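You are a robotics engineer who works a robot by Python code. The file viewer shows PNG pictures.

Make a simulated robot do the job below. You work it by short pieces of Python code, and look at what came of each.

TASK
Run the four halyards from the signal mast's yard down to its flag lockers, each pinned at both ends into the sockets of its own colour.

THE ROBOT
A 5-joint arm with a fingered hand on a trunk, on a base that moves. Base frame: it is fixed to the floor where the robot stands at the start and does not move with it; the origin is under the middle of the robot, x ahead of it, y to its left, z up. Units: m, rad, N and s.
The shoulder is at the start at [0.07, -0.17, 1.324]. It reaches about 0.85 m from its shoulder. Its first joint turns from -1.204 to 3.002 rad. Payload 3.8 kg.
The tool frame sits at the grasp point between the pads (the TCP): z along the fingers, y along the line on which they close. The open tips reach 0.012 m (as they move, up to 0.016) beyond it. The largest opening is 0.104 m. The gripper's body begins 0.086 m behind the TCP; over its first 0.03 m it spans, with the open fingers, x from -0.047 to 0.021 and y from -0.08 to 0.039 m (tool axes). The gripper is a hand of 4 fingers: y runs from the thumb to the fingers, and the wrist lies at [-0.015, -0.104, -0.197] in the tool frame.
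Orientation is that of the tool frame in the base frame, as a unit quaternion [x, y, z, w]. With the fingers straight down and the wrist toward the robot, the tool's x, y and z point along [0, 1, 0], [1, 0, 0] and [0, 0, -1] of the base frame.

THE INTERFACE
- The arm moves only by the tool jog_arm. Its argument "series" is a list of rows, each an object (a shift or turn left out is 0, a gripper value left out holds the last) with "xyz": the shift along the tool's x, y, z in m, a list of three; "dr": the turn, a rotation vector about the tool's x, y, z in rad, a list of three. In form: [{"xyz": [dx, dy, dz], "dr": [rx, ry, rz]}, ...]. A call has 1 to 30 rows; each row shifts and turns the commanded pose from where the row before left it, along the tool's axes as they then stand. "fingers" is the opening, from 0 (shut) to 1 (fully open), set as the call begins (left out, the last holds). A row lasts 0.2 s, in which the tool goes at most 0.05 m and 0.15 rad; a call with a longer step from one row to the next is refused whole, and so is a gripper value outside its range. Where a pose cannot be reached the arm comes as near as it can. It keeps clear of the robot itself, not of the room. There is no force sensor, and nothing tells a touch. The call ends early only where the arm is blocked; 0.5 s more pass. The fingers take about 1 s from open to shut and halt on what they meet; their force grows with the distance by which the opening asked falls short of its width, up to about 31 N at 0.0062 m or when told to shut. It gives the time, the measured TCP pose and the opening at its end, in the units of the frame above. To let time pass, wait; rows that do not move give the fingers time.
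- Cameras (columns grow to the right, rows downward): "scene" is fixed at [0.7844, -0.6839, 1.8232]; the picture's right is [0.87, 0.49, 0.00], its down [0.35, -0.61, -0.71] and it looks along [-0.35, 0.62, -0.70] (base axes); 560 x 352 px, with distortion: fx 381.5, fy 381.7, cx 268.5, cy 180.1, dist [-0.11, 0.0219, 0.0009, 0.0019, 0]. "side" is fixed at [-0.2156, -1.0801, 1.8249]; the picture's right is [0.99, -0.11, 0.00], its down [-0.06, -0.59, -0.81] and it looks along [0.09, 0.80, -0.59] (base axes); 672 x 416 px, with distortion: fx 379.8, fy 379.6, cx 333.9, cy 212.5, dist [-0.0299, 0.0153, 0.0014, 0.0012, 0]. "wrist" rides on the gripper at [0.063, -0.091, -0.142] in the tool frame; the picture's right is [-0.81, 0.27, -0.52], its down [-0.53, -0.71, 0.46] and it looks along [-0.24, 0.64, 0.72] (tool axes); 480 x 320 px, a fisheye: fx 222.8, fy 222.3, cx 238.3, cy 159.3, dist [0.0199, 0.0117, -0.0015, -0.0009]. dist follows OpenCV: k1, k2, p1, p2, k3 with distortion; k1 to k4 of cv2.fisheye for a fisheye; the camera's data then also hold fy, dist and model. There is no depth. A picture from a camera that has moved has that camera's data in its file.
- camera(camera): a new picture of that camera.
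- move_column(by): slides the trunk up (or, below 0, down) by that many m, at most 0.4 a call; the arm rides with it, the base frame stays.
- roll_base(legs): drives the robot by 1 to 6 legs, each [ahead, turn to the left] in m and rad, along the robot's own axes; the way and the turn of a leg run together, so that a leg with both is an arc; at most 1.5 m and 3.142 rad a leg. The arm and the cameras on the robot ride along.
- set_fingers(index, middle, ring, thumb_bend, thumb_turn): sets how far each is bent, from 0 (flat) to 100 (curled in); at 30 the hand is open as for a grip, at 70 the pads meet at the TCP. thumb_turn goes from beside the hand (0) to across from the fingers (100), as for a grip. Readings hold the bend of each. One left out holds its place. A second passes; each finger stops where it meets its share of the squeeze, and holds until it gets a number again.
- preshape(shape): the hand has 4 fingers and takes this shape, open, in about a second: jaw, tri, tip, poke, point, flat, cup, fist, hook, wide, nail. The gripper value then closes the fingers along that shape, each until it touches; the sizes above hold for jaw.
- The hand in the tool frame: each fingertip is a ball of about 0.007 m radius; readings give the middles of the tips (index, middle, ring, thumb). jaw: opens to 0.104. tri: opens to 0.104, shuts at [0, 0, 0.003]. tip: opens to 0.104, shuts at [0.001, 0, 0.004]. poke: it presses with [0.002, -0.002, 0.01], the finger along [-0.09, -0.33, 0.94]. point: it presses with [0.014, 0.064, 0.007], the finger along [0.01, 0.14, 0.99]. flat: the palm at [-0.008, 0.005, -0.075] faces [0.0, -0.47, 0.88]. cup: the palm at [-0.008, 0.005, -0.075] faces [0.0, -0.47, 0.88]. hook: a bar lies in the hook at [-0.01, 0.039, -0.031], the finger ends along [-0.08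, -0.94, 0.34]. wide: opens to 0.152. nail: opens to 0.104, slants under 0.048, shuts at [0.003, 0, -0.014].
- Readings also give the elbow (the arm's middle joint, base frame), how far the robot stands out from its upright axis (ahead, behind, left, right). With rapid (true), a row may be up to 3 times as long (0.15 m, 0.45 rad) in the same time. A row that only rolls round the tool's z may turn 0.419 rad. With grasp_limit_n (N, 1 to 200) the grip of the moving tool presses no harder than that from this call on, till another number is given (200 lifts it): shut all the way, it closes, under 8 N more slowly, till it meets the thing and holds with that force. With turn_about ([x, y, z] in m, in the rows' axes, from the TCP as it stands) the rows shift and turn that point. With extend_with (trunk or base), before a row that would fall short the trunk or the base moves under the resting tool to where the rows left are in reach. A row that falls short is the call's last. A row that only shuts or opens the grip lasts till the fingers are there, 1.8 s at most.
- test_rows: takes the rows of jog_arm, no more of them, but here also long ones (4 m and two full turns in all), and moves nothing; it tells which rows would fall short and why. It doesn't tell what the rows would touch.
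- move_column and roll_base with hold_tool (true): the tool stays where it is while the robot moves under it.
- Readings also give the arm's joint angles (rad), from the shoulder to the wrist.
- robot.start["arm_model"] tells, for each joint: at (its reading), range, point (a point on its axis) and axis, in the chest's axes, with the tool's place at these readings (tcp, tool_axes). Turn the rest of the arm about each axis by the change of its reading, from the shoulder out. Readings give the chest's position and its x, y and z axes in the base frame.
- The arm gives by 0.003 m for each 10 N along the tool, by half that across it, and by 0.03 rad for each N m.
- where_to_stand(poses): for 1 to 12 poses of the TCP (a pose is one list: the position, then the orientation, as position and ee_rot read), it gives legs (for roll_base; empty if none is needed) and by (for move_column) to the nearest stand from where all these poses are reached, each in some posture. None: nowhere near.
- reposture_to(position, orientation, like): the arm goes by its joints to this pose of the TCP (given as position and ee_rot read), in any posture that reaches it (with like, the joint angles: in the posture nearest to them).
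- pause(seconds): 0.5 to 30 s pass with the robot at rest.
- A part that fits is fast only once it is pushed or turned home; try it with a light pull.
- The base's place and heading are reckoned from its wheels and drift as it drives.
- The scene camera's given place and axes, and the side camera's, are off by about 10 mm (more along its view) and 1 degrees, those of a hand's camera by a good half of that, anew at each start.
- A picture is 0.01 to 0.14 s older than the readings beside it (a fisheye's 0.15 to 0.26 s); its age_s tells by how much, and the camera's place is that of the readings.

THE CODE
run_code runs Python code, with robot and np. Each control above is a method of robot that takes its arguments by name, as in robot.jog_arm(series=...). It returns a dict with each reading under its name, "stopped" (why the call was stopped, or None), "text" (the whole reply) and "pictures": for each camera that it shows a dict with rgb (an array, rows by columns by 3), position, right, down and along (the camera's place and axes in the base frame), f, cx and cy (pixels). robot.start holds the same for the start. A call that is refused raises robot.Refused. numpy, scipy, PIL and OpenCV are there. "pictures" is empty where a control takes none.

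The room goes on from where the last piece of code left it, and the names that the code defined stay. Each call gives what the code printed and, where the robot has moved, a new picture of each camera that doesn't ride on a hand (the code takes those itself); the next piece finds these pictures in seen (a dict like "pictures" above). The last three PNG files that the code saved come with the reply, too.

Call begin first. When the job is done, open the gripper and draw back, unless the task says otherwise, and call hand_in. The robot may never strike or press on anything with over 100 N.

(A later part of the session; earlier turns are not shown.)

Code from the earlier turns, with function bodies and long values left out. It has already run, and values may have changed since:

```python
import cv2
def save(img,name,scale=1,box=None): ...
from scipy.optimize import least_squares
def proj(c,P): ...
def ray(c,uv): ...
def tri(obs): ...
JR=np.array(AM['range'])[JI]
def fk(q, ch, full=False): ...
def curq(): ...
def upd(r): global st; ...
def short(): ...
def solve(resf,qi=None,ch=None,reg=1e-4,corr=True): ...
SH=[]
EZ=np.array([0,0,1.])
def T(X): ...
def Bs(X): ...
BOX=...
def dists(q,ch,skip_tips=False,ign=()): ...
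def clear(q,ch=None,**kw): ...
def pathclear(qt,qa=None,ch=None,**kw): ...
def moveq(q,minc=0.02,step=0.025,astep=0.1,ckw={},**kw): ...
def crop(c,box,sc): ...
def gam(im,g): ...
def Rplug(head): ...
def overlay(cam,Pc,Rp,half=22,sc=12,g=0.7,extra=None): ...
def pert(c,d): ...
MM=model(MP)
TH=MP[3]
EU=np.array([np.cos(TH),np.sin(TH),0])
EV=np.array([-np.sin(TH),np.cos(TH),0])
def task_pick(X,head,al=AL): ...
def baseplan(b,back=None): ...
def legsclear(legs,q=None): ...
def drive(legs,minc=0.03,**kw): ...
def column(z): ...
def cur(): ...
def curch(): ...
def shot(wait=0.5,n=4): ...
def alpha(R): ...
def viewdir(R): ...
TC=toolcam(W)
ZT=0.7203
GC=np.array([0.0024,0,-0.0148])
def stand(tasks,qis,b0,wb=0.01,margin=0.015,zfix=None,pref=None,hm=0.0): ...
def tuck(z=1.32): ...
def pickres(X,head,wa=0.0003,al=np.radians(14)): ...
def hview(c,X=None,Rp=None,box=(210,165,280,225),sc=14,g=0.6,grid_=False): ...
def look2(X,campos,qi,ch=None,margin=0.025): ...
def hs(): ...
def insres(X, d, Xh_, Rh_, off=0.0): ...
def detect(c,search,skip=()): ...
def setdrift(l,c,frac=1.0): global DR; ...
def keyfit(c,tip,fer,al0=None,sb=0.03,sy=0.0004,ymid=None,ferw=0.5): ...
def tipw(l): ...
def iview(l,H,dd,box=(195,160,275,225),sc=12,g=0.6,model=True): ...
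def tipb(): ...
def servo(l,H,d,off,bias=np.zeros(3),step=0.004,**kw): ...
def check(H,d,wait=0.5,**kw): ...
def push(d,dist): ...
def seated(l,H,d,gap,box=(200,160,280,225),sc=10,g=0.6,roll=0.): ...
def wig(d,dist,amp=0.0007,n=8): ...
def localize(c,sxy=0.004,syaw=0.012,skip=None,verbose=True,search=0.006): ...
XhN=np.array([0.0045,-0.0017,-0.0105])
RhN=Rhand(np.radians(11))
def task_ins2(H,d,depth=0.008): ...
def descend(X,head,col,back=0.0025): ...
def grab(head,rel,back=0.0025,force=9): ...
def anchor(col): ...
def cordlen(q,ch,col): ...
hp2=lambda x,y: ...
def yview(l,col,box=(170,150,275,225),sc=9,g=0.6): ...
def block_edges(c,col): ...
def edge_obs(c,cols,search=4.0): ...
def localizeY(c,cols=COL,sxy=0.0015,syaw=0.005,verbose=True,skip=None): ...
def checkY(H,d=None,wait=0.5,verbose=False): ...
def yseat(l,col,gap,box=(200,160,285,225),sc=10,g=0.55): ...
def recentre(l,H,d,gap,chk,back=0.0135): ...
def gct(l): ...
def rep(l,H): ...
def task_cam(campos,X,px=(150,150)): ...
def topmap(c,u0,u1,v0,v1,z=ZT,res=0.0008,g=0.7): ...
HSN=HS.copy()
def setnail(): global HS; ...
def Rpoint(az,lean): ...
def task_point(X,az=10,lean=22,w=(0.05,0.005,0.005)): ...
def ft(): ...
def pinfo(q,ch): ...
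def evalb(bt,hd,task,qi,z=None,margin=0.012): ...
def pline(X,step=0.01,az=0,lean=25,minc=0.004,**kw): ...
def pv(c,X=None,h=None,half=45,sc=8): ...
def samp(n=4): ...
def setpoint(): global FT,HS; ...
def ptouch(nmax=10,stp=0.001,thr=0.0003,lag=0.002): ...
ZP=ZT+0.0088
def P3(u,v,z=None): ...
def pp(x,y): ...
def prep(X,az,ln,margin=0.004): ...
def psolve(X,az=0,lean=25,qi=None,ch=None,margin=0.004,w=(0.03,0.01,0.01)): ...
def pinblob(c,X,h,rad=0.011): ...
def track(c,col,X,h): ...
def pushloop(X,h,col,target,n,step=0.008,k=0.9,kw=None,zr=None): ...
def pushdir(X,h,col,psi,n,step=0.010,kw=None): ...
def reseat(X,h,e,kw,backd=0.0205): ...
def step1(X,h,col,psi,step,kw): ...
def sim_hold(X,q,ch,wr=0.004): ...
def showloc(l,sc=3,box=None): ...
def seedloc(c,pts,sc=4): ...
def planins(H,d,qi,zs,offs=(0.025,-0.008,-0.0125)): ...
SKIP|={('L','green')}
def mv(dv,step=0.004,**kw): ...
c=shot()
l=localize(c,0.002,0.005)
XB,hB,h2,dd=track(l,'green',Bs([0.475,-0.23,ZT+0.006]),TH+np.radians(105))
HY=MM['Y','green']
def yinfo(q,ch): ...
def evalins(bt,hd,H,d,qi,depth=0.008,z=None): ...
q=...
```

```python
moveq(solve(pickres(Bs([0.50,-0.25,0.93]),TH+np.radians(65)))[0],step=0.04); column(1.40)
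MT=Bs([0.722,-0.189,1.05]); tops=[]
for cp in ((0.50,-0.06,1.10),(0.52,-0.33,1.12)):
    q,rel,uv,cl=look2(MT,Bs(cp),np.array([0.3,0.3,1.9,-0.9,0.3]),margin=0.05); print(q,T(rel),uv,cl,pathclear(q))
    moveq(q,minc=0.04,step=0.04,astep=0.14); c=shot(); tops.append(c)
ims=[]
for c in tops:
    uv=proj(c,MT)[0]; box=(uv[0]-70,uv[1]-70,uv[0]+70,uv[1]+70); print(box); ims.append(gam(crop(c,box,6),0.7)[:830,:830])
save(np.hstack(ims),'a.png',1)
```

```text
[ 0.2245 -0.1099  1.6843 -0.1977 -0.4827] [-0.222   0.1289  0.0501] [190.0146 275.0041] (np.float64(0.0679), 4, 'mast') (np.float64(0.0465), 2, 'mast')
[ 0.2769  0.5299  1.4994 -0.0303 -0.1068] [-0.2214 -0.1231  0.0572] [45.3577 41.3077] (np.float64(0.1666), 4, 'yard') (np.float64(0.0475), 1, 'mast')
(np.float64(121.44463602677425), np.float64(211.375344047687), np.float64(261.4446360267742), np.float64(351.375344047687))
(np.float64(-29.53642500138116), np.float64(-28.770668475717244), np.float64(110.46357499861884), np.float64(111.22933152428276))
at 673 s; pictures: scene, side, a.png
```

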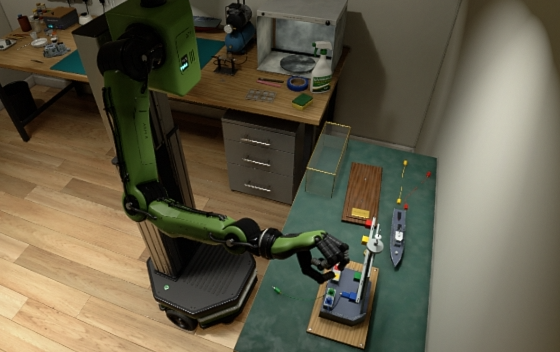

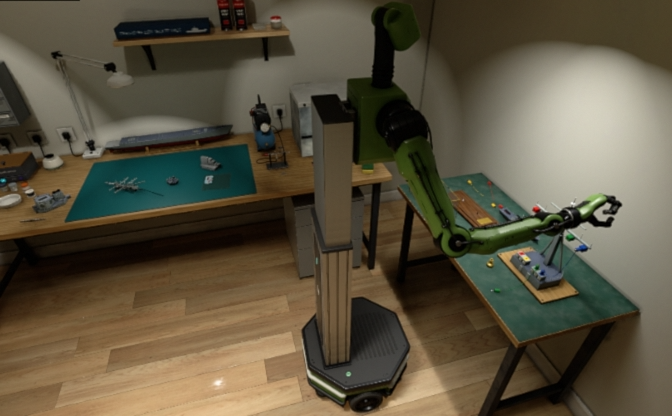

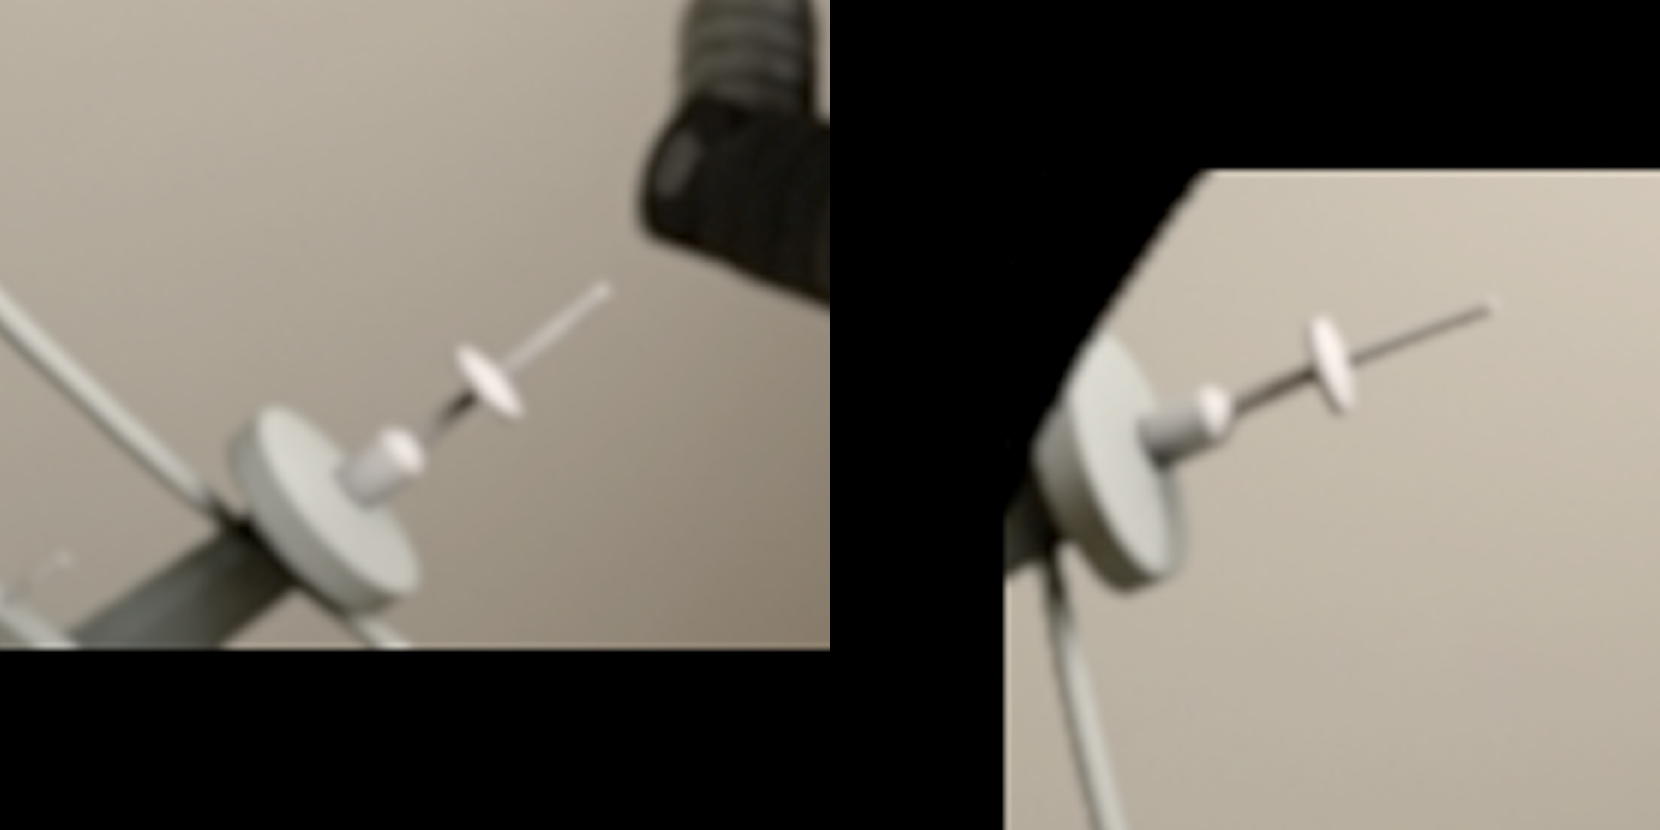

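```python
b0=np.array([121.44,211.38]); b1=np.array([-29.54,-28.77])
for nm,pa,pb in (('tip',(606,290),(1495-830,308)),('disc',(490,382),(1331-830,364)),('light',(400,452),(1212-830,408)),('plat',(338,500),(1128-830,455))):
    X_,e=tri([(tops[0],b0+np.array(pa)/6),(tops[1],b1+np.array(pb)/6)]); print(nm,T(X_),e)
# index outline in the grip state (picture taken at the locker)
cg=[s for s in SH if s['st']['shape']=='nail' and 0.004<s['st']['width']<0.008][-8]
box=(225,95,320,215); im=gam(crop(cg,box,8),0.5)
for sp in HSN[:9]:
    uv=proj(TC,sp[:3])[0]; r=sp[3]/np.linalg.norm(sp[:3]-TC['position'])*223
    cv2.circle(im,(int((uv[0]-box[0])*8),int((uv[1]-box[1])*8)),int(r*8),(255,0,255),1)
save(im,'a.png',1); print(cg['st']['fingertips'])
```

```text
tip [ 0.7168 -0.1891  1.0933] [[0.5, -0.4], [-0.7, 0.2]]
disc [ 0.7164 -0.1884  1.066 ] [[0.3, -0.3], [-0.4, 0.1]]
light [ 0.7155 -0.1876  1.0453] [[0.4, -0.4], [-0.6, 0.2]]
plat [ 0.7164 -0.1884  1.0297] [[0.2, -0.2], [-0.3, 0.1]]
[[0.0042, 0.0087, -0.0132], [-0.0089, -0.0024, -0.0554], [-0.0248, -0.0051, -0.0623], [0.0023, -0.0132, -0.0151]]
at 673 s; pictures: a.png
```

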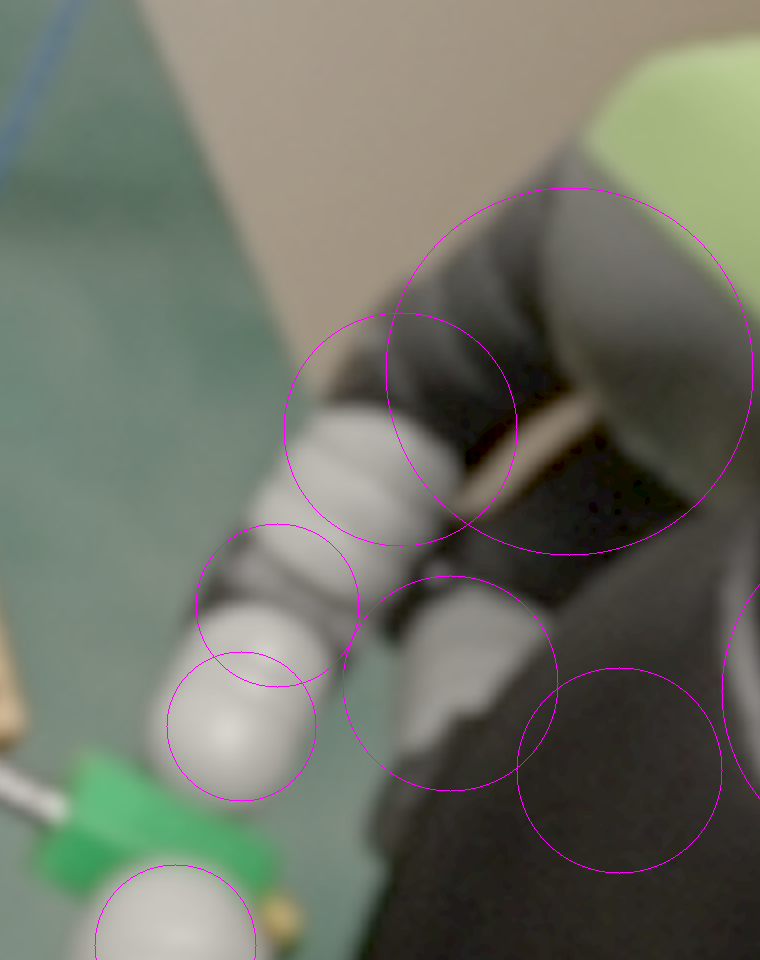

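```python
def onx(uv,x):
    dd=ray(TC,np.array(uv)); return TC['position']+dd*(x-TC['position'][0])/dd[0]
for nm,p_ in (('tip',(235,725)),('dip',(278,590)),('pip',(385,410)),('prox',(490,290))): print(nm,onx(np.array(box[:2])+np.array(p_)/8,0.0045))
BOX['mast']=(np.array([0.70,-0.20,0.72]),np.array([0.75,-0.178,1.02]))
BOX['plat']=(np.array([0.695,-0.21,1.02]),np.array([0.739,-0.167,1.032]))
BOX['ant']=(np.array([0.709,-0.197,1.03]),np.array([0.725,-0.181,1.069]))
BOX['ant2']=(np.array([0.715,-0.191,1.03]),np.array([0.7185,-0.187,1.094]))
BOX['top']=(np.array([0.71,-0.27,1.005]),np.array([0.725,-0.11,1.025]))
for bt,hd in (((0.05,-0.45),60),((-0.04,-0.45),62),((0.0,-0.55),68),((0.05,-0.6),74),((0.0,-0.35),52),((0.0,-0.2),36),((-0.05,-0.3),47)):
    q,ch,e=evalins(bt,hd,HY,EU,[0.58,0.28,1.13,-1.56,2.38]); print(bt,hd,round(e,4),end=''); yinfo(q,ch)
    out=[]
    for az in (70,80,90,100,110,120):
        q,ch,e=evalb(bt,hd,pickres(Bs([0.485,-0.215,ZT+0.006]),TH+np.radians(az)),[0.1,0.1,1.6,-0.8,0.5]); out.append(f'{az}:{alpha(fk(q,ch)[1]):.0f}'+('' if e<0.001 else '!'))
    print('      ',' '.join(out))
```

```text
tip [ 0.0045  0.0095 -0.0177]
dip [ 0.0045  0.0257 -0.0182]
pip [ 0.0045  0.0427 -0.03  ]
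prox [ 0.0045  0.0489 -0.0447]
(0.05, -0.45) 60 0.0  q [ 0.42  0.41  1.16 -1.8   2.49] z 1.45 y [ 0.   -0.97 -0.26] z [ 0.19  0.26 -0.95] [(3, 'p_yblue', 0.0), (15, 'ant2', 0.003)]
       70:32! 80:34! 90:34 100:31 110:23 120:12
(-0.04, -0.45) 62 0.0  q [ 0.68  0.55  0.86 -1.77  2.34] z 1.38 y [-0.   -0.97 -0.23] z [ 0.19  0.23 -0.95] [(3, 'p_yblue', 0.001), (15, 'ant2', -0.0)]
       70:30! 80:24 90:23 100:22 110:11 120:2
(0.0, -0.55) 68 0.0  q [ 0.73  0.51  0.81 -1.77  2.46] z 1.38 y [-0.   -0.96 -0.28] z [ 0.19  0.27 -0.94] [(3, 'p_yblue', -0.0), (15, 'ant2', 0.005)]
       70:30! 80:33! 90:33 100:30 110:22 120:11
(0.05, -0.6) 74 0.0  q [ 0.69  0.49  0.81 -1.8   2.57] z 1.4 y [-0.   -0.97 -0.24] z [ 0.19  0.23 -0.95] [(3, 'p_yblue', 0.001), (15, 'ant2', 0.001)]
       70:27! 80:32! 90:34! 100:32 110:31 120:19
(0.0, -0.35) 52 0.0  q [ 0.44  0.47  1.17 -1.8   2.32] z 1.42 y [ 0.   -0.97 -0.23] z [ 0.19  0.23 -0.95] [(3, 'p_yblue', 0.001), (15, 'ant2', 0.0)]
       70:29! 80:25 90:40 100:20 110:9 120:1
(0.0, -0.2) 36 0.0  q [ 0.41  0.45  1.33 -1.8   2.09] z 1.4 y [ 0.   -0.96 -0.27] z [ 0.19  0.26 -0.95] [(3, 'p_yblue', 0.0), (15, 'ant2', 0.004)]
       70:47! 80:32 90:14 100:5 110:-3 120:-9
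(-0.05, -0.3) 47 0.0  q [ 0.58  0.51  1.07 -1.78  2.17] z 1.38 y [-0.   -0.97 -0.25] z [ 0.19  0.25 -0.95] [(3, 'p_yblue', 0.001), (15, 'ant2', 0.002)]
       70:23 80:23 90:20 100:9 110:1 120:-6
at 673 s; pictures: none, as the robot has not moved
```

```python
HSN[3]=[0.008,0.035,-0.037,0.010]; HSN[5]=[0.010,0.031,-0.06,0.012]; setnail()
q1=solve(pickres(Bs([0.50,-0.33,1.0]),TH+np.radians(65)),qi=[0.1,0.3,1.9,-1.2,0.6])[0]; print(pathclear(q1)); moveq(q1,minc=0.03,step=0.04,astep=0.14)
tuck(1.40)
b=np.r_[Bs([0.05,-0.45,0])[:2],TH+np.radians(60)]; legs=baseplan(b); print(legs,legsclear(legs))
drive(legs)
upd(robot.preshape(shape='point')); setpoint()
q,e=psolve(Bs([0.46,-0.255,ZT+0.12]),az=25,lean=15,qi=[0.1,0.3,1.5,-1.0,0.5]); pinfo(q,curch()); print(e,pathclear(q))
```

```text
(np.float64(0.1005), 2, 'p_yblue')
[[0, 1.7460643921072982], [-0.4935032972862707, 0], [0, -0.6362414427224206]] ((np.float64(0.1831), 4, 'glass'), array([ 0.1237, -0.4355,  1.3973,  1.2133]))
legs [[0.0, 1.746], [-0.494, 0.0], [0.0, -0.636]] (np.float64(0.1831), 4, 'glass') [ 0.1237 -0.4355  1.3973  1.2133]
t 686.0 p [ 0.4386 -0.0447  1.0403] q [-0.098  0.049  2.297 -1.295  0.298] ch [ 0.1342 -0.4347  1.3981  1.2343] w 0.0112 stop None
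   q [-0.4   0.24  2.05 -1.33  0.75] z 1.398 az 26.8 lean 15.4 xtilt 2.3 clr 0.1383 2 table wall [0.4737 0.469  0.4648]
3.8453332867893764e-07 (np.float64(0.1122), 0, 'table')
at 688 s; pictures: scene, side
```

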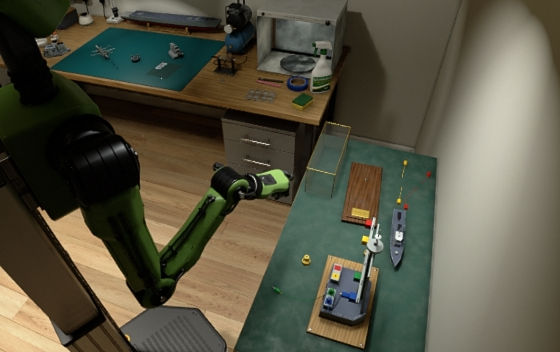

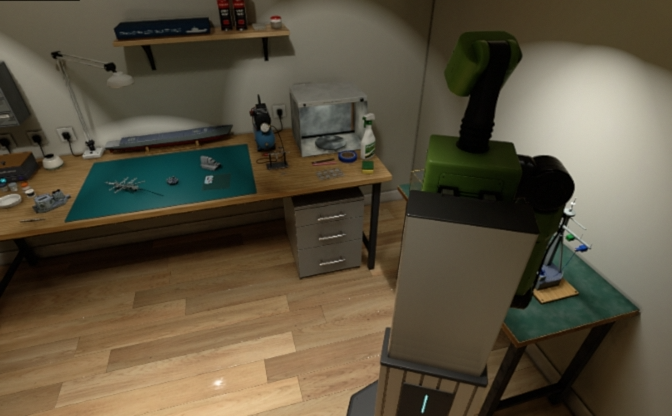

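```python
def autoloc(c,rng=0.024,stp=0.008):
    best=None
    for dx in np.arange(-rng,rng+1e-6,stp):
        for dy in np.arange(-rng,rng+1e-6,stp):
            x=np.array([0,0,0,dx,dy,0]); cp=pert(c,x); ob=detect(cp,0.005,SKIP); s=sum(min(o[4],0.4) for o in ob)
            if best is None or s>best[0]: best=(s,x,ob)
    ob=best[2]; sg=np.array([0.003,0.003,0.03,0.03,0.03,0.001]); x=best[1]
    for it in range(3):
        if it: ob=detect(pert(c,x),0.004 if it==1 else 0.002,SKIP)
        f=lambda x:np.r_[np.concatenate([(proj(pert(c,x),X)[0]-uv)/s_ for k,X,uv,s_,q in ob]),x/sg]
        s=least_squares(f,x,loss='cauchy',f_scale=3.0,x_scale=sg); x=s.x
    e=s.fun[:-6].reshape(-1,2); print('auto',x,' '.join(f"{o[0][0]}{str(o[0][1])[0]}:{np.hypot(*r)*o[3]:.1f}" for o,r in zip(ob,e)))
    cp=pert(c,x); cp['x']=x; return cp
moveq(q,step=0.04,astep=0.14); c=shot(); l=autoloc(c); save(showloc(l,3),'c.png',1)
```

```text
auto [ 0.0116 -0.001  -0.0052  0.0006 -0.0215  0.0008] S0:1.4 S2:0.5 F0:1.1 F1:0.9 F3:0.3
at 690 s; pictures: scene, side, c.png
```

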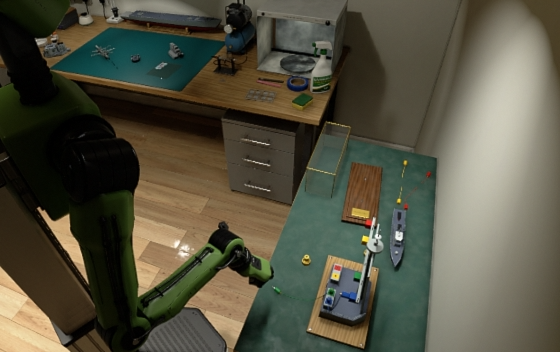

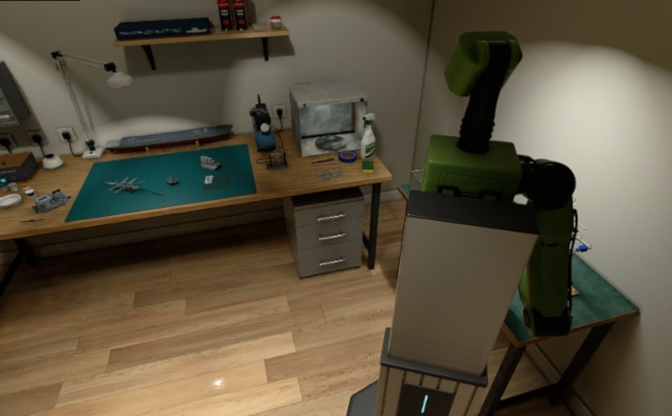

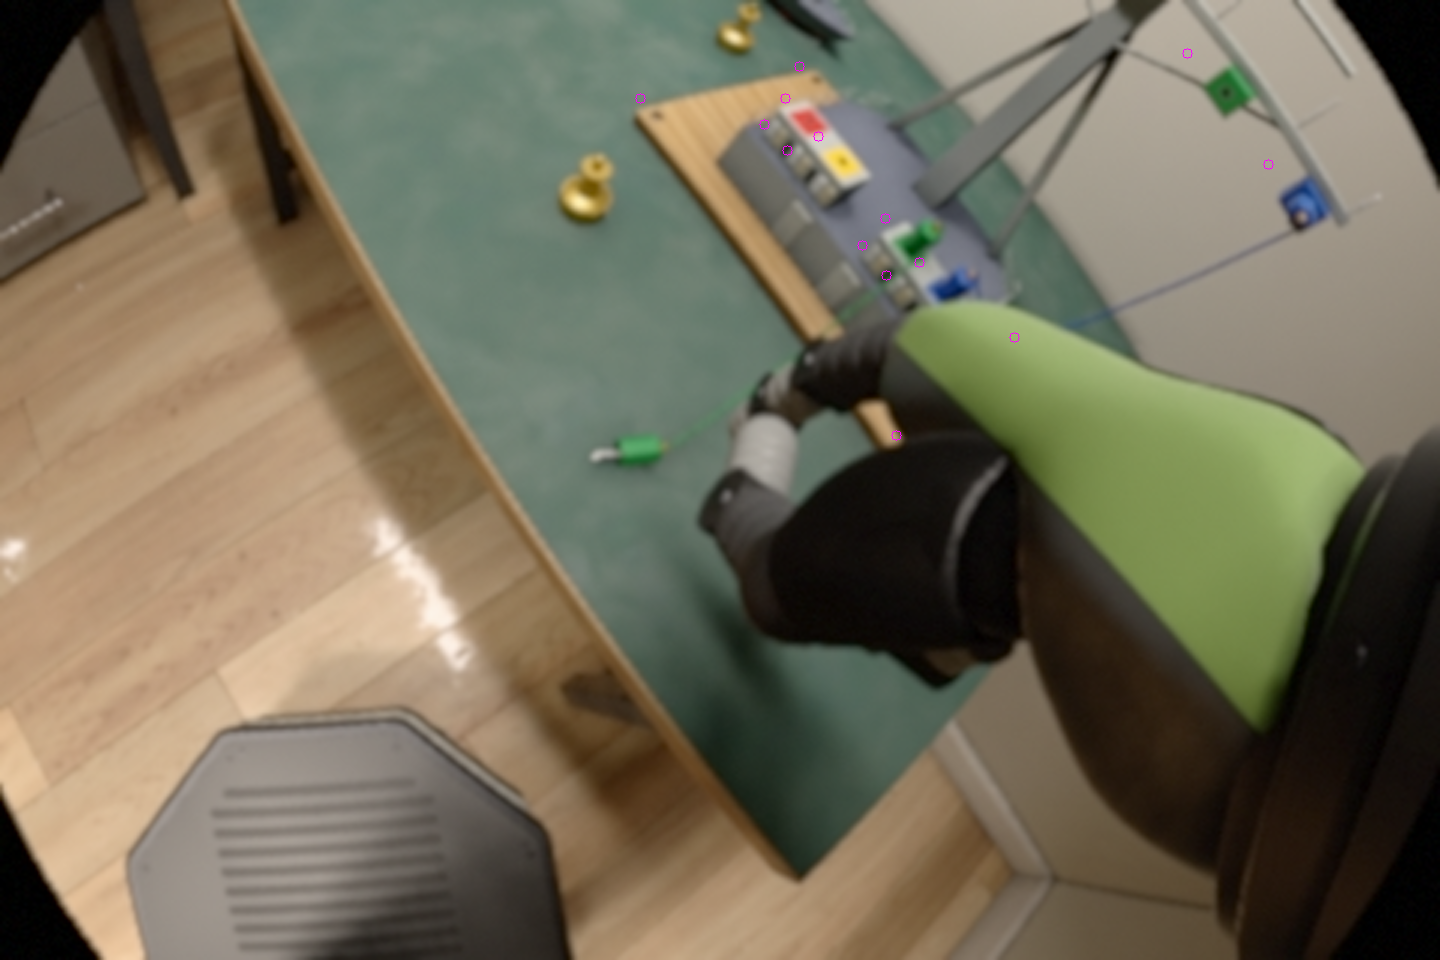

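```python
l=seedloc(c,{('S',0):(658,115),('S',2):(818,79),('L','red'):(808,122),('L','yellow'):(843,161),('Y','green'):(1226,92)},3); setdrift(l,c)
c=shot(0); l=localize(c,0.002,0.005)
XB,hB,h2,dd=track(c,'green',Bs([0.475,-0.228,ZT+0.006]),TH+np.radians(157)); print('B',T(XB),np.degrees([hB-TH,h2-TH]),dd); print(T(np.r_[curch()[:2],0]),np.degrees(curch()[3]-TH))
```

```text
seed [-0.0012  0.0023 -0.0038  0.0014  0.0027 -0.0006] 0.45523615234770887
DR [-0.0052  0.0006 -0.034 ]
loc [-0.0008  0.0026 -0.0004  0.0004  0.0005 -0.0007] sd [0.001  0.0012 0.0009] Ly:0.1 Yg:0.1 S0:0.4 F0:0.1 F1:0.1 F2:0.1
B [ 0.478  -0.2288  0.7263] [157.9288 156.4779] 0.020627738603242372
[ 0.0596 -0.4478  0.    ] 61.04393657366339
at 690 s; pictures: none, as the robot has not moved
```

```python
def turnplug(X,h,col,dang,kw,gain=0.00056):
    sg=np.sign(dang); R=Rplug(h); S=X+R@[0.0185,-sg*0.0135,0]; S[2]=ZT+0.028; pline(S,0.02,**kw); S[2]=ZP-0.0005; pline(S,0.006,**kw)
    L=0.0045+abs(dang)*gain; dirv=Rplug(h+np.radians(dang)*0.35)[:,1]*sg
    S=S+dirv*L; pline(S,0.004,**kw); S=S-dirv*0.004; pline(S,0.004,**kw); S[2]=ZT+0.03; pline(S,0.01,**kw)
    Xn=X+dirv*L*0.5; hn=h+np.radians(dang)
    S=Xn-cur()[1][:,0]*0.03; S[2]=ZT+0.045; pline(S,0.02,**kw)
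    c=shot(); X,h,h2,dd=track(c,col,Xn,hn); print(T(X),np.degrees([h-TH,h2-TH]).round(1),round(dd,4)); return X,h,c
KW3=dict(az=28,lean=15)
XB,hB,c=turnplug(XB,hB,'green',-39,KW3)
save(overlay(c,XB,Rplug(hB),40,8,g=0.6),'a.png',1)
```

```text
[ 0.4893 -0.217   0.7263] [111. 112.] 0.0178
at 698 s; pictures: scene, side, a.png
```

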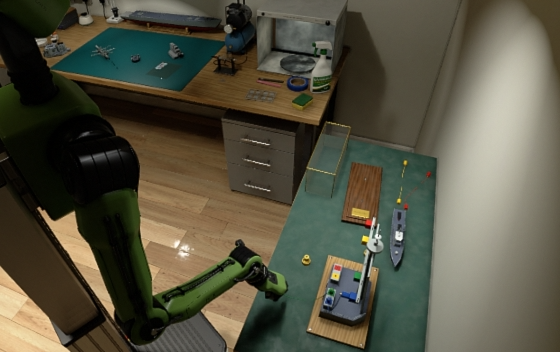

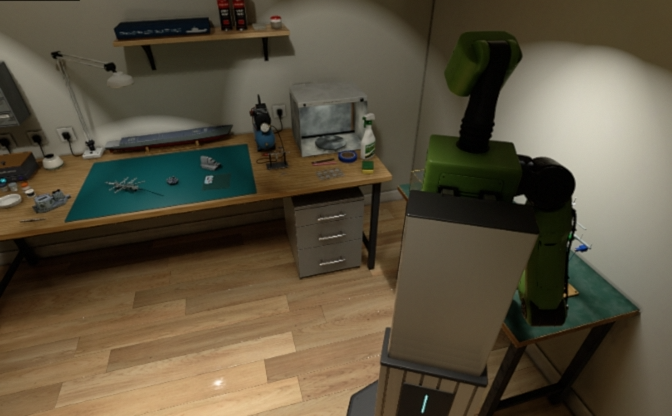

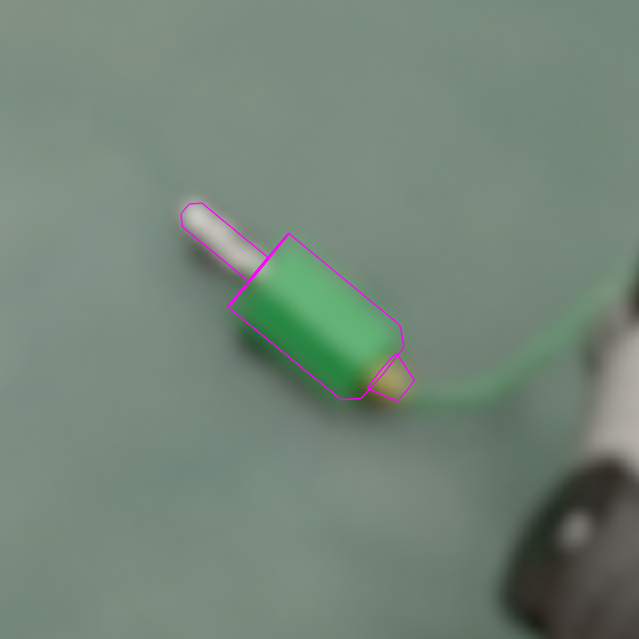

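```python
pline(ft()+0.05*EZ,0.02,**KW3)
setnail(); upd(robot.preshape(shape='nail')); upd(robot.jog_arm(series=[{}],fingers=0.26,grasp_limit_n=9)); hs()
hB=TH+np.radians(111.5)
for z in (1.15,1.2,1.25,1.3,1.35,1.4,1.44,1.47):
    ch=curch().copy(); ch[2]=z; q,res=solve(pickres(XB+[0,0,0.002],hB),qi=[0,0.1,1.6,-0.8,0.5],ch=ch); print(z,q.round(2),np.abs(res[:6]).max().round(4),alpha(fk(q,ch)[1]).round(1))
```

```text
w 0.0269 [0.0015, 0.0196, -0.0133] [0.002, -0.0209, -0.0148]
1.15 [-0.26  0.38  2.19 -1.32  0.98] 0.0 13.6
1.2 [-0.31  0.35  2.04 -1.07  1.02] 0.0 17.6
1.25 [-0.32  0.32  1.85 -0.84  1.02] 0.0 20.8
1.3 [-0.3   0.27  1.65 -0.63  1.  ] 0.0 22.9
1.35 [-0.24  0.23  1.41 -0.44  0.97] 0.0 24.0
1.4 [-0.14  0.2   1.12 -0.23  0.94] 0.0 24.6
1.44 [-0.02  0.18  0.8  -0.03  0.91] 0.0 24.6
1.47 [0.18 0.16 0.32 0.23 0.86] 0.0 23.9
at 702 s; pictures: scene, side
```

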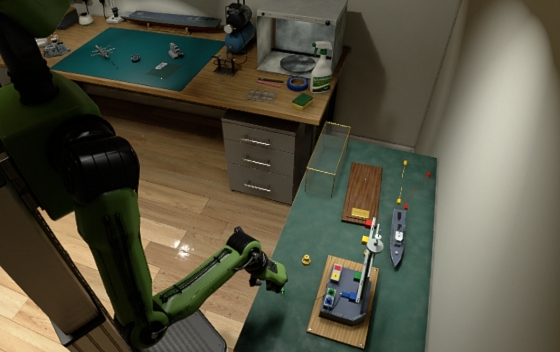

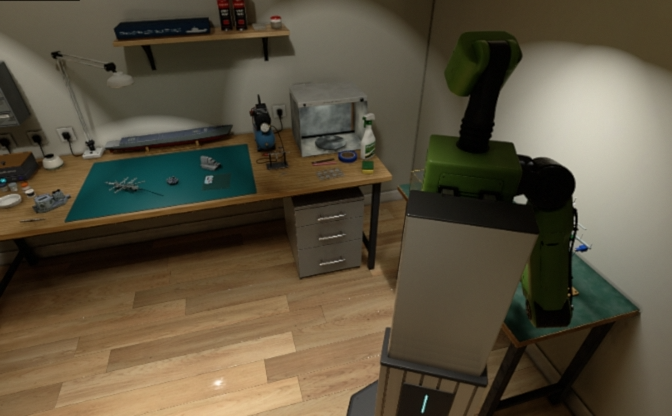

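```python
def hover2(X,head,z,qi,back=0.05,minc=0.012):
    ch=curch().copy(); ch[2]=z
    q,res=solve(pickres(X+[0,0,0.002],head),qi=qi,ch=ch); R=fk(q,ch)[1]; print('grasp q',q,'alpha',round(alpha(R),1),np.abs(res[:6]).max().round(4),clear(q,ch,skip_tips=True))
    q,res=solve(pickres(X+back*viewdir(R),head),qi=q,ch=ch)
    if z>curch()[2]: column(z)
    moveq(q,minc=minc,step=0.04,astep=0.14); column(z); short()
hover2(XB,hB,1.18,[-0.3,0.36,2.1,-1.2,1.0])
c=shot(); XB,hB,h2,dd=track(c,'green',XB,hB); print(T(XB),np.degrees([hB-TH,h2-TH]).round(1),round(dd,4)); ims=[overlay(c,XB,Rplug(hB),35,10,g=0.6)]
X2,h2,rel,im=descend(XB,hB,'green'); ims.append(im)
save(np.hstack(ims),'a.png',1)
```

```text
grasp q [-0.2986  0.3643  2.1027 -1.1682  1.007 ] alpha 16.1 0.0 (np.float64(-0.0012), 2, 'table')
t 706.2 p [ 0.4891 -0.1389  0.7534] q [-0.332  0.349  2.272 -1.283  1.025] ch [ 0.1336 -0.4307  1.1822  1.2316] w 0.0279 stop None
[ 0.4887 -0.2187  0.7263] [111.6 105.4] 0.0156
rel [ 0.004  -0.0008 -0.0073] dhead -1.1 alpha 14.8
at 710 s; pictures: scene, side, a.png
```

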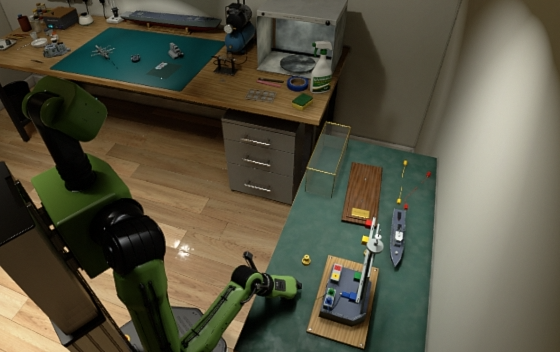

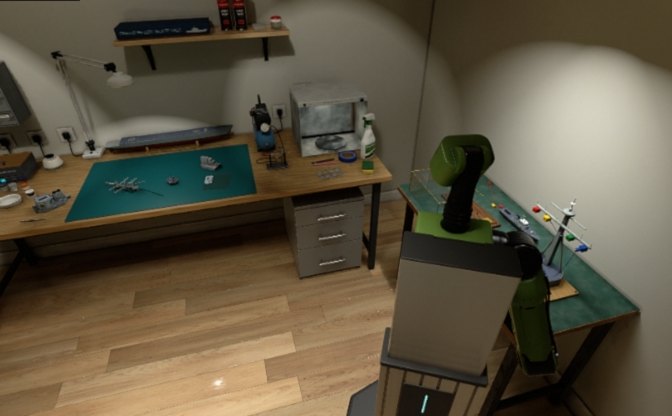

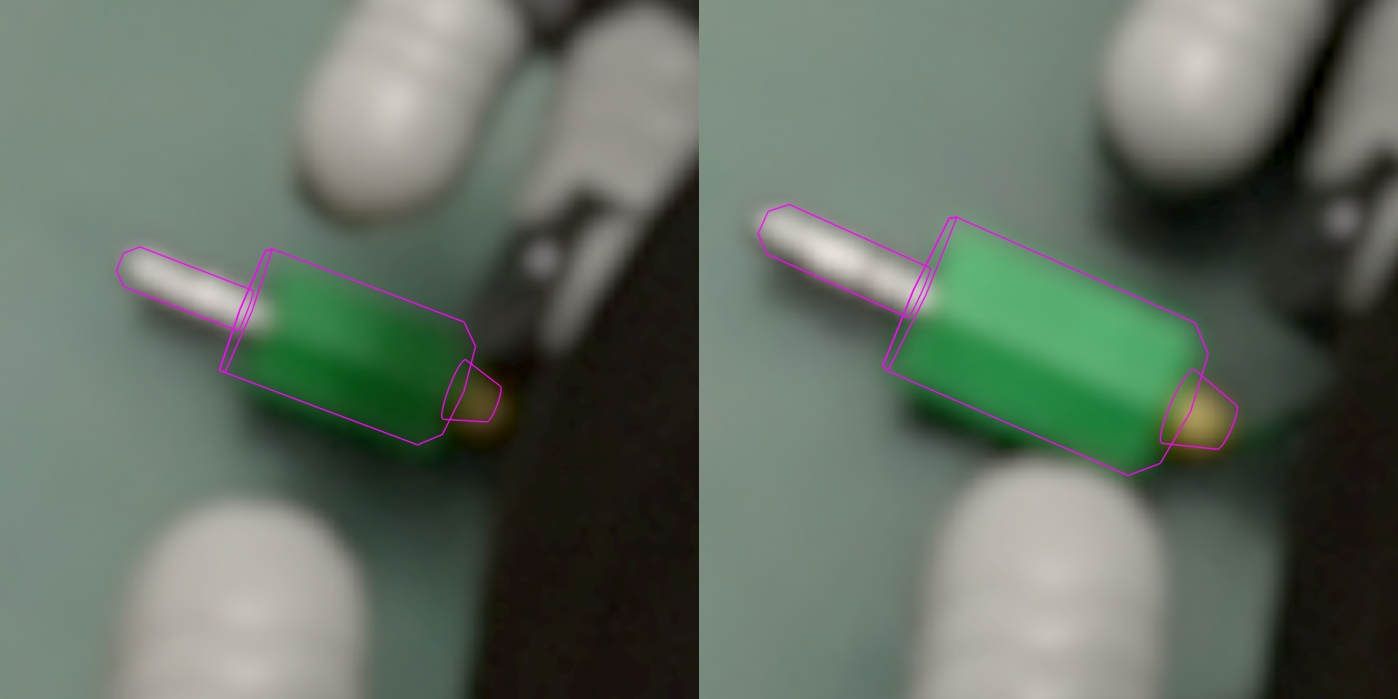

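```python
def qat(X,qref,ch):
    f=lambda q:np.r_[(lambda p,R:p+R@GC-X)(*fk(q,ch)),0.01*(q-qref)*[0.2,1,0.2,0.5,1]]
    return least_squares(f,np.clip(qref,JR[:,0]+.03,JR[:,1]-.03),bounds=(JR[:,0]+.02,JR[:,1]-.02)).x
def simpath(steps,col,q=None,ch=None):
    q=curq() if q is None else q; ch=(curch() if ch is None else ch).copy()
    for kind,v in steps:
        m=[];L=[];gs=[]
        for s_ in np.linspace(0,1,15):
            q_=q+(v-q)*s_ if kind=='q' else q; c_=ch.copy()
            if kind=='z': c_[2]=ch[2]+(v-ch[2])*s_
            m.append(clear(q_,c_)); L.append(cordlen(q_,c_,col)); p,R=fk(q_,c_); gs.append(T(p+R@GC))
        q,ch=q_,c_; print(kind,np.round(v,2),'end',gs[-1].round(3),'zmin',round(min(g[2] for g in gs),3),'cord',round(max(L),3),min(m))
def runpath(steps,minc=0.008):
    for kind,v in steps:
        if kind=='z': column(v)
        else: moveq(v,minc=minc,step=0.02,astep=0.1)
        hs()
def chz(z): ch=curch().copy(); ch[2]=z; return ch
Xh,Rh=XhN.copy(),RhN.copy()
qf,res=solve(insres(HY,EU,Xh,Rh,0.035),qi=[0.42,0.41,1.16,-1.8,2.49],ch=chz(1.45)); print(qf,np.abs(res).max())
qi_,res=solve(insres(HY,EU,Xh,Rh,-0.008),qi=qf,ch=chz(1.45)); yinfo(qi_,chz(1.45))
q0_=curq()
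qa=qat(Bs([0.53,-0.22,0.775]),q0_,chz(1.18)); qb=qat(Bs([0.56,-0.225,0.84]),q0_+(qf-q0_)*0.6,chz(1.33))
STEPS=[('q',qa),('z',1.33),('q',qb),('z',1.45),('q',qf)]
simpath(STEPS,'green')
```

```text
[ 0.2845  0.3814  1.3861 -1.9207  2.5643] 3.2812115041535746e-08
  q [ 0.39  0.42  1.2  -1.84  2.51] z 1.45 y [ 0.   -0.97 -0.23] z [ 0.19  0.23 -0.95] [(3, 'p_yblue', 0.005), (15, 'ant2', -0.001)]
q [-0.23  0.49  2.17 -1.31  1.  ] end [ 0.53  -0.22   0.777] zmin 0.734 cord 0.17 (np.float64(0.0057), 4, 'table')
z 1.33 end [ 0.53  -0.22   0.925] zmin 0.777 cord 0.147 (np.float64(0.0459), 4, 'table')
q [-0.01  0.35  1.78 -1.63  1.94] end [ 0.56  -0.225  0.84 ] zmin 0.84 cord 0.147 (np.float64(0.0395), 3, 'p_lblue')
z 1.45 end [ 0.56  -0.225  0.96 ] zmin 0.84 cord 0.164 (np.float64(0.0395), 3, 'p_lblue')
q [ 0.28  0.38  1.39 -1.92  2.56] end [ 0.626 -0.25   0.964] zmin 0.956 cord 0.164 (np.float64(0.0215), 3, 'p_yblue')
at 710 s; pictures: none, as the robot has not moved
```

```python
c0,ca,cb=grab(hB-np.radians(1.0),np.array([0.0038,-0.0008,0]),back=0.003)
save(np.hstack([hview(x,box=(205,165,280,225),sc=8) for x in (c0,ca,cb)]),'a.png',1)
```

```text
0 0.7298 0.7305 0.0006 | 1 0.7287 0.7294 0.0005 | 2 0.7283 0.7286 0.0007 | 3 0.7279 0.728 0.0011 | 4 0.7279 0.728 0.0021 | 
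[ 0.5216 -0.1364  0.7284] [ 0.522  -0.136   0.7282]
w 0.0105 [0.0037, 0.0102, -0.0139] [0.0035, -0.0128, -0.0159]
w 0.0079 [0.0032, 0.0109, -0.0138] [0.0035, -0.0128, -0.0159]
w 0.0063 [0.0042, 0.0093, -0.0132] [0.0036, -0.0122, -0.0146]
at 719 s; pictures: scene, side, a.png
```

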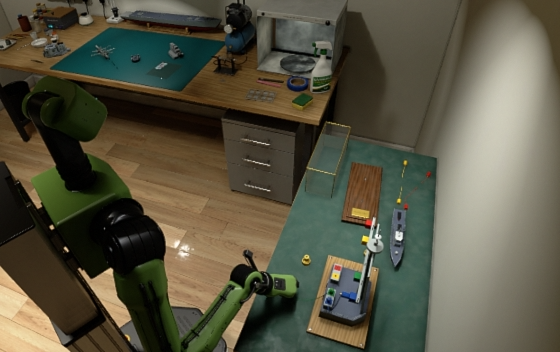

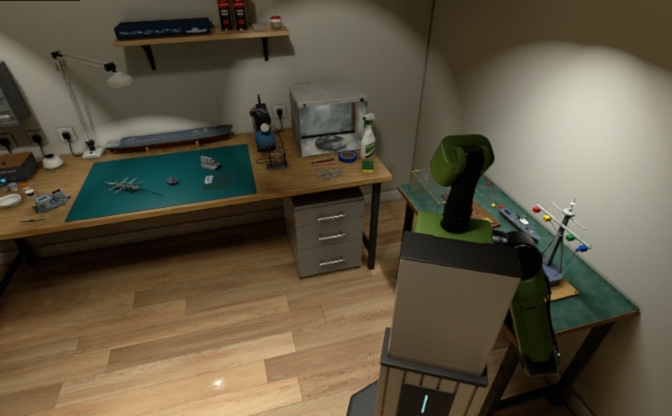

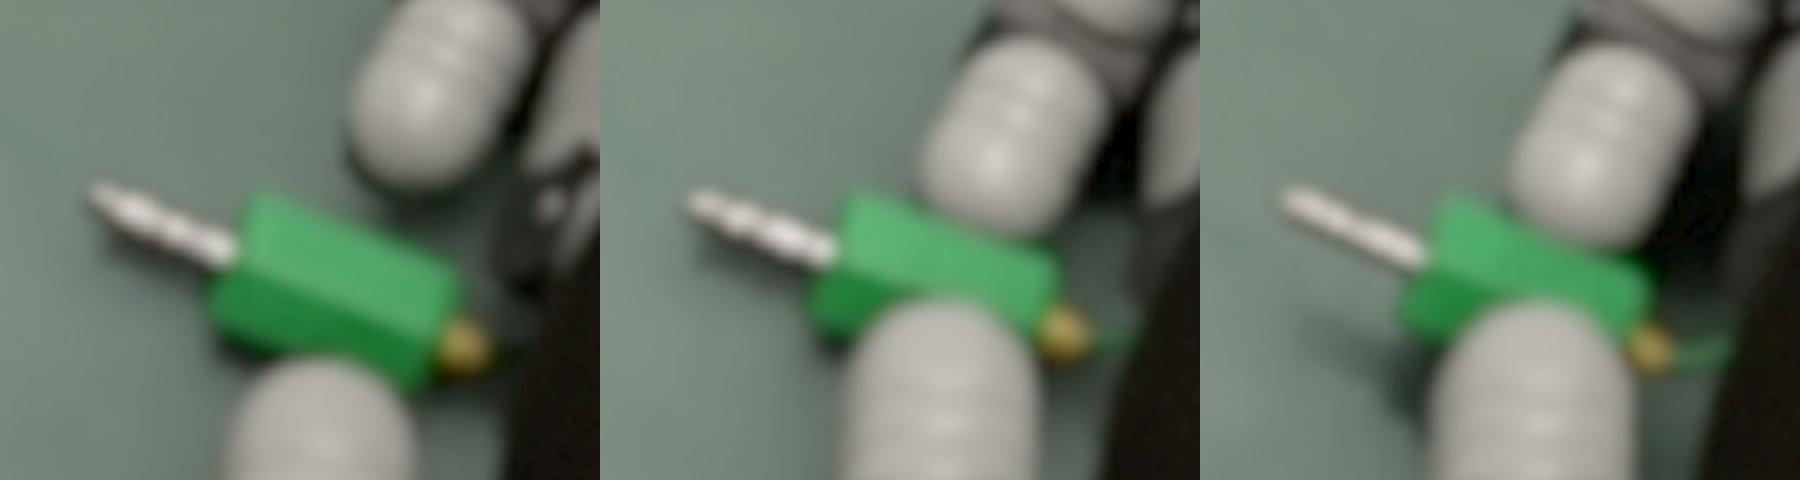

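```python
runpath(STEPS)
SKIP|={('Y','blue')}
c=shot(); l=localizeY(c,cols=['red','yellow','green'],sxy=0.003); print((T(tipw(l)[0]-HY)*1000).round(1))
save(hview(c,box=(205,165,280,225)),'a.png',1); save(showloc(l,3),'c.png',1)
```

```text
w 0.0063 [0.0042, 0.0093, -0.0132] [0.0036, -0.0122, -0.0146]
w 0.0063 [0.0042, 0.0093, -0.0132] [0.0036, -0.0122, -0.0146]
w 0.0063 [0.0042, 0.0093, -0.0132] [0.0036, -0.0122, -0.0146]
w 0.0063 [0.0042, 0.0093, -0.0132] [0.0036, -0.0122, -0.0146]
w 0.0062 [0.0042, 0.0093, -0.0132] [0.0036, -0.0122, -0.0146]
locY [ 0.0061 -0.0026 -0.0101 -0.0021 -0.003   0.0001  1.9691 -0.09  ] sd [0.0005 0.0004 0.0003] S2:0.2 r1:-0.0 r1:0.1 r1:0.0 r1:0.0 r1:0.1 r1:0.0 r1:-0.0 r1:0.1 y0:-0.0 y0:-0.1 y0:0.1 y1:0.2 y1:0.1 y1:0.2 y1:0.1 y1:-0.2 y1:-0.2 y1:-0.2 y1:-0.2 g0:-0.4 g0:-0.3 g0:-0.2 g0:-0.1 g0:-0.1 g0:-0.2 g0:0.9 g0:-0.0
[-37.3  -1.2   0.2]
at 730 s; pictures: scene, side, a.png, c.png
```

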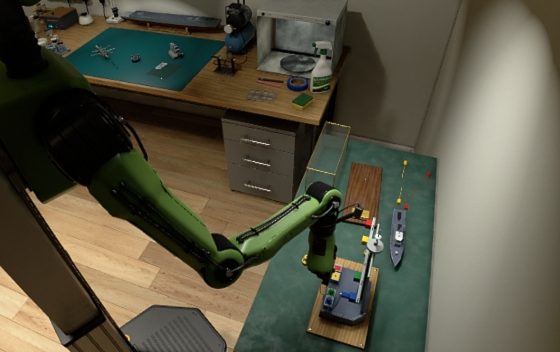

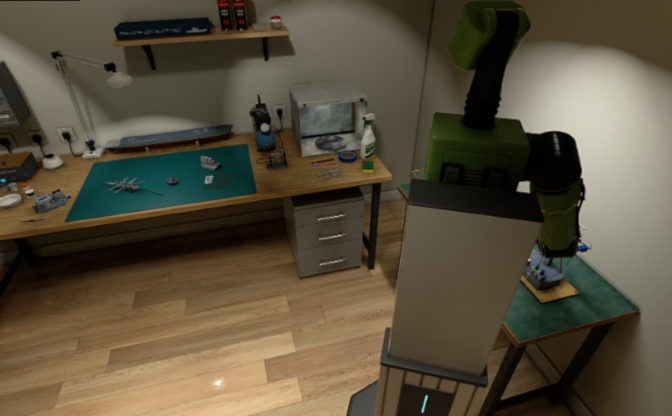

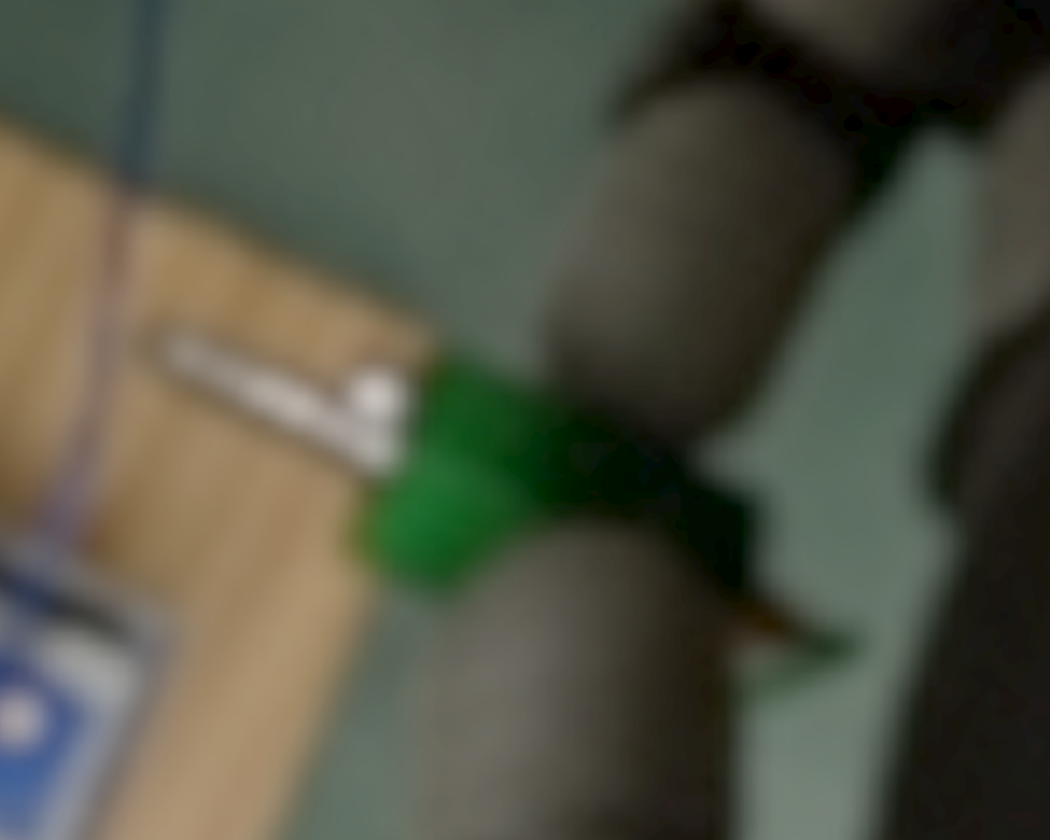

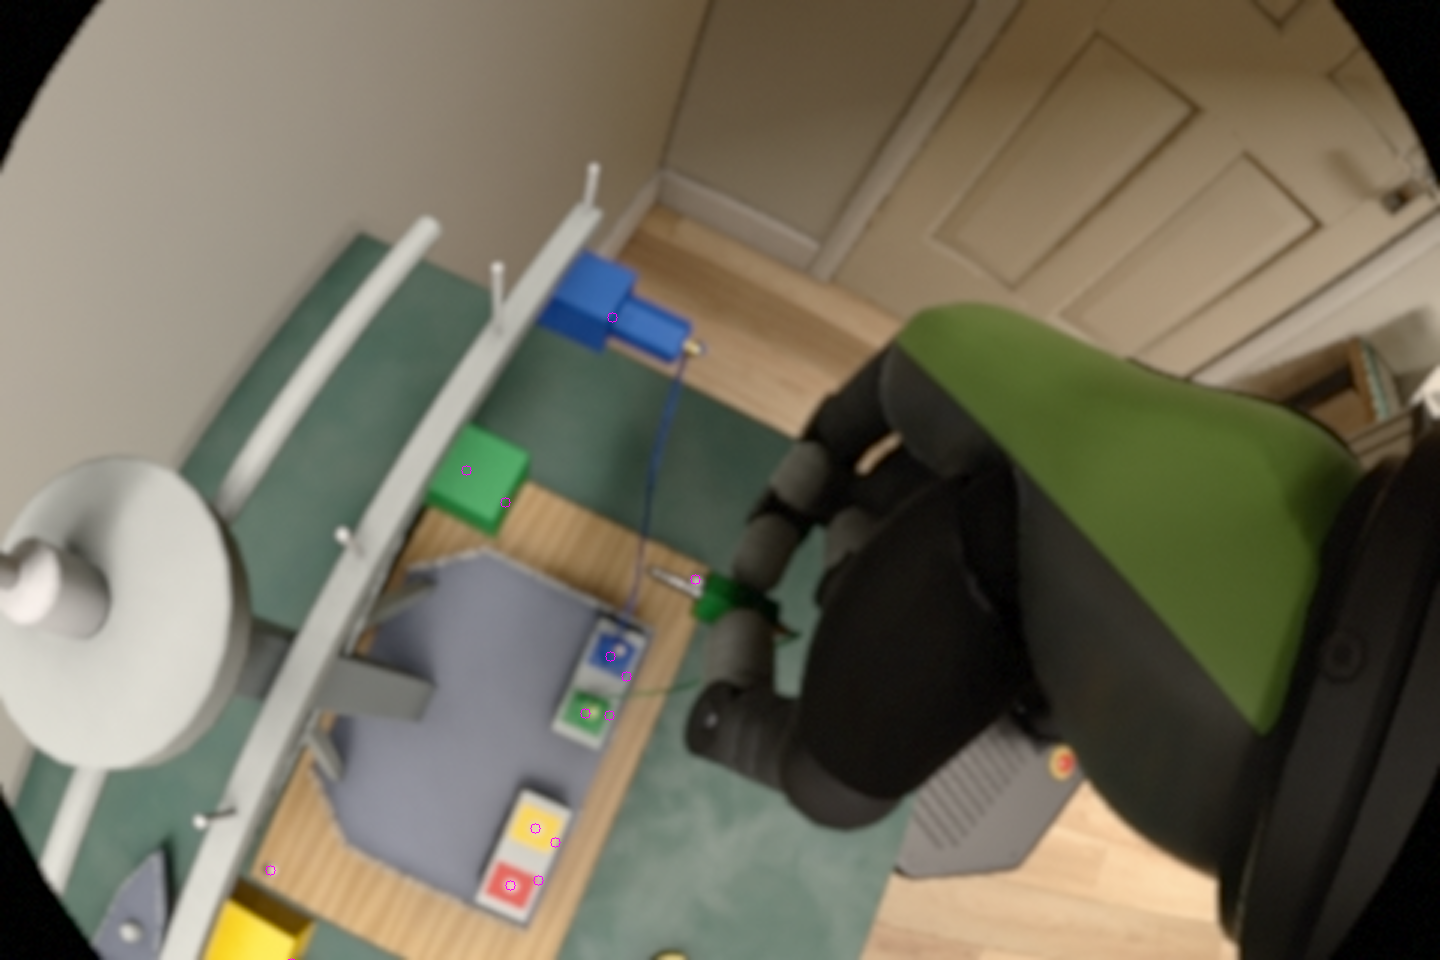

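```python
def wire(l,cols,box,sc):
    im=gam(crop(l,box,sc),0.6)
    for col in cols:
        H_=MM['Y',col]
        for pts in ([(0,-9,9),(0,9,9),(0,9,-9),(0,-9,-9),(0,-9,9),(25,-9,9)],[(0,9,9),(25,9,9)],[(0,9,-9),(25,9,-9)]):
            uv=proj(l,np.array([H_+Bs(np.array(p)*0.001) for p in pts])); cv2.polylines(im,[np.round((uv-np.array(box[:2]))*sc).astype(np.int32)],False,(0,255,255),1)
    return im
l=localizeY(c,sxy=0.003)
save(wire(l,['green','blue'],(130,70,250,200),7),'a.png',1)
Xh,Rh=keyfit(c,hp2(172,352),hp2(765,622),ymid=-0.0015,sb=0.025,ferw=0.8)
save(hview(c,Xh,Rh,box=(205,165,280,225)),'b.png',1)
```

```text
locY [ 0.0019 -0.0003 -0.0073 -0.0011 -0.0013 -0.      0.6065 -0.0966] sd [0.0004 0.0004 0.0002] S2:0.3 r1:-0.2 r1:0.1 r1:-0.1 r1:-0.0 r1:0.2 r1:0.1 r1:0.1 r1:0.1 y0:-0.2 y0:-0.3 y0:-0.1 y0:-1.2 y1:0.0 y1:-0.0 y1:0.0 y1:-0.1 y1:-0.0 y1:-0.1 y1:-0.0 y1:-0.1 g0:-1.6 g0:-1.6 g0:-1.6 g0:0.0 g0:0.1 g0:-0.0 g0:0.5 g0:0.2 b0:0.5 b0:0.5 b0:0.4 b0:-0.0 b0:-0.0 b0:0.2 b0:-0.1
centre [ 0.0037 -0.0015 -0.0081] rel [0.0009 0.     0.0057] al,be [10.2353 -0.2039] tip [ 0.0264 -0.0015 -0.0041] res [-0.1 -0.1  0.2  0.3 -0.1 -0.1  0. ]
at 730 s; pictures: a.png, b.png
```

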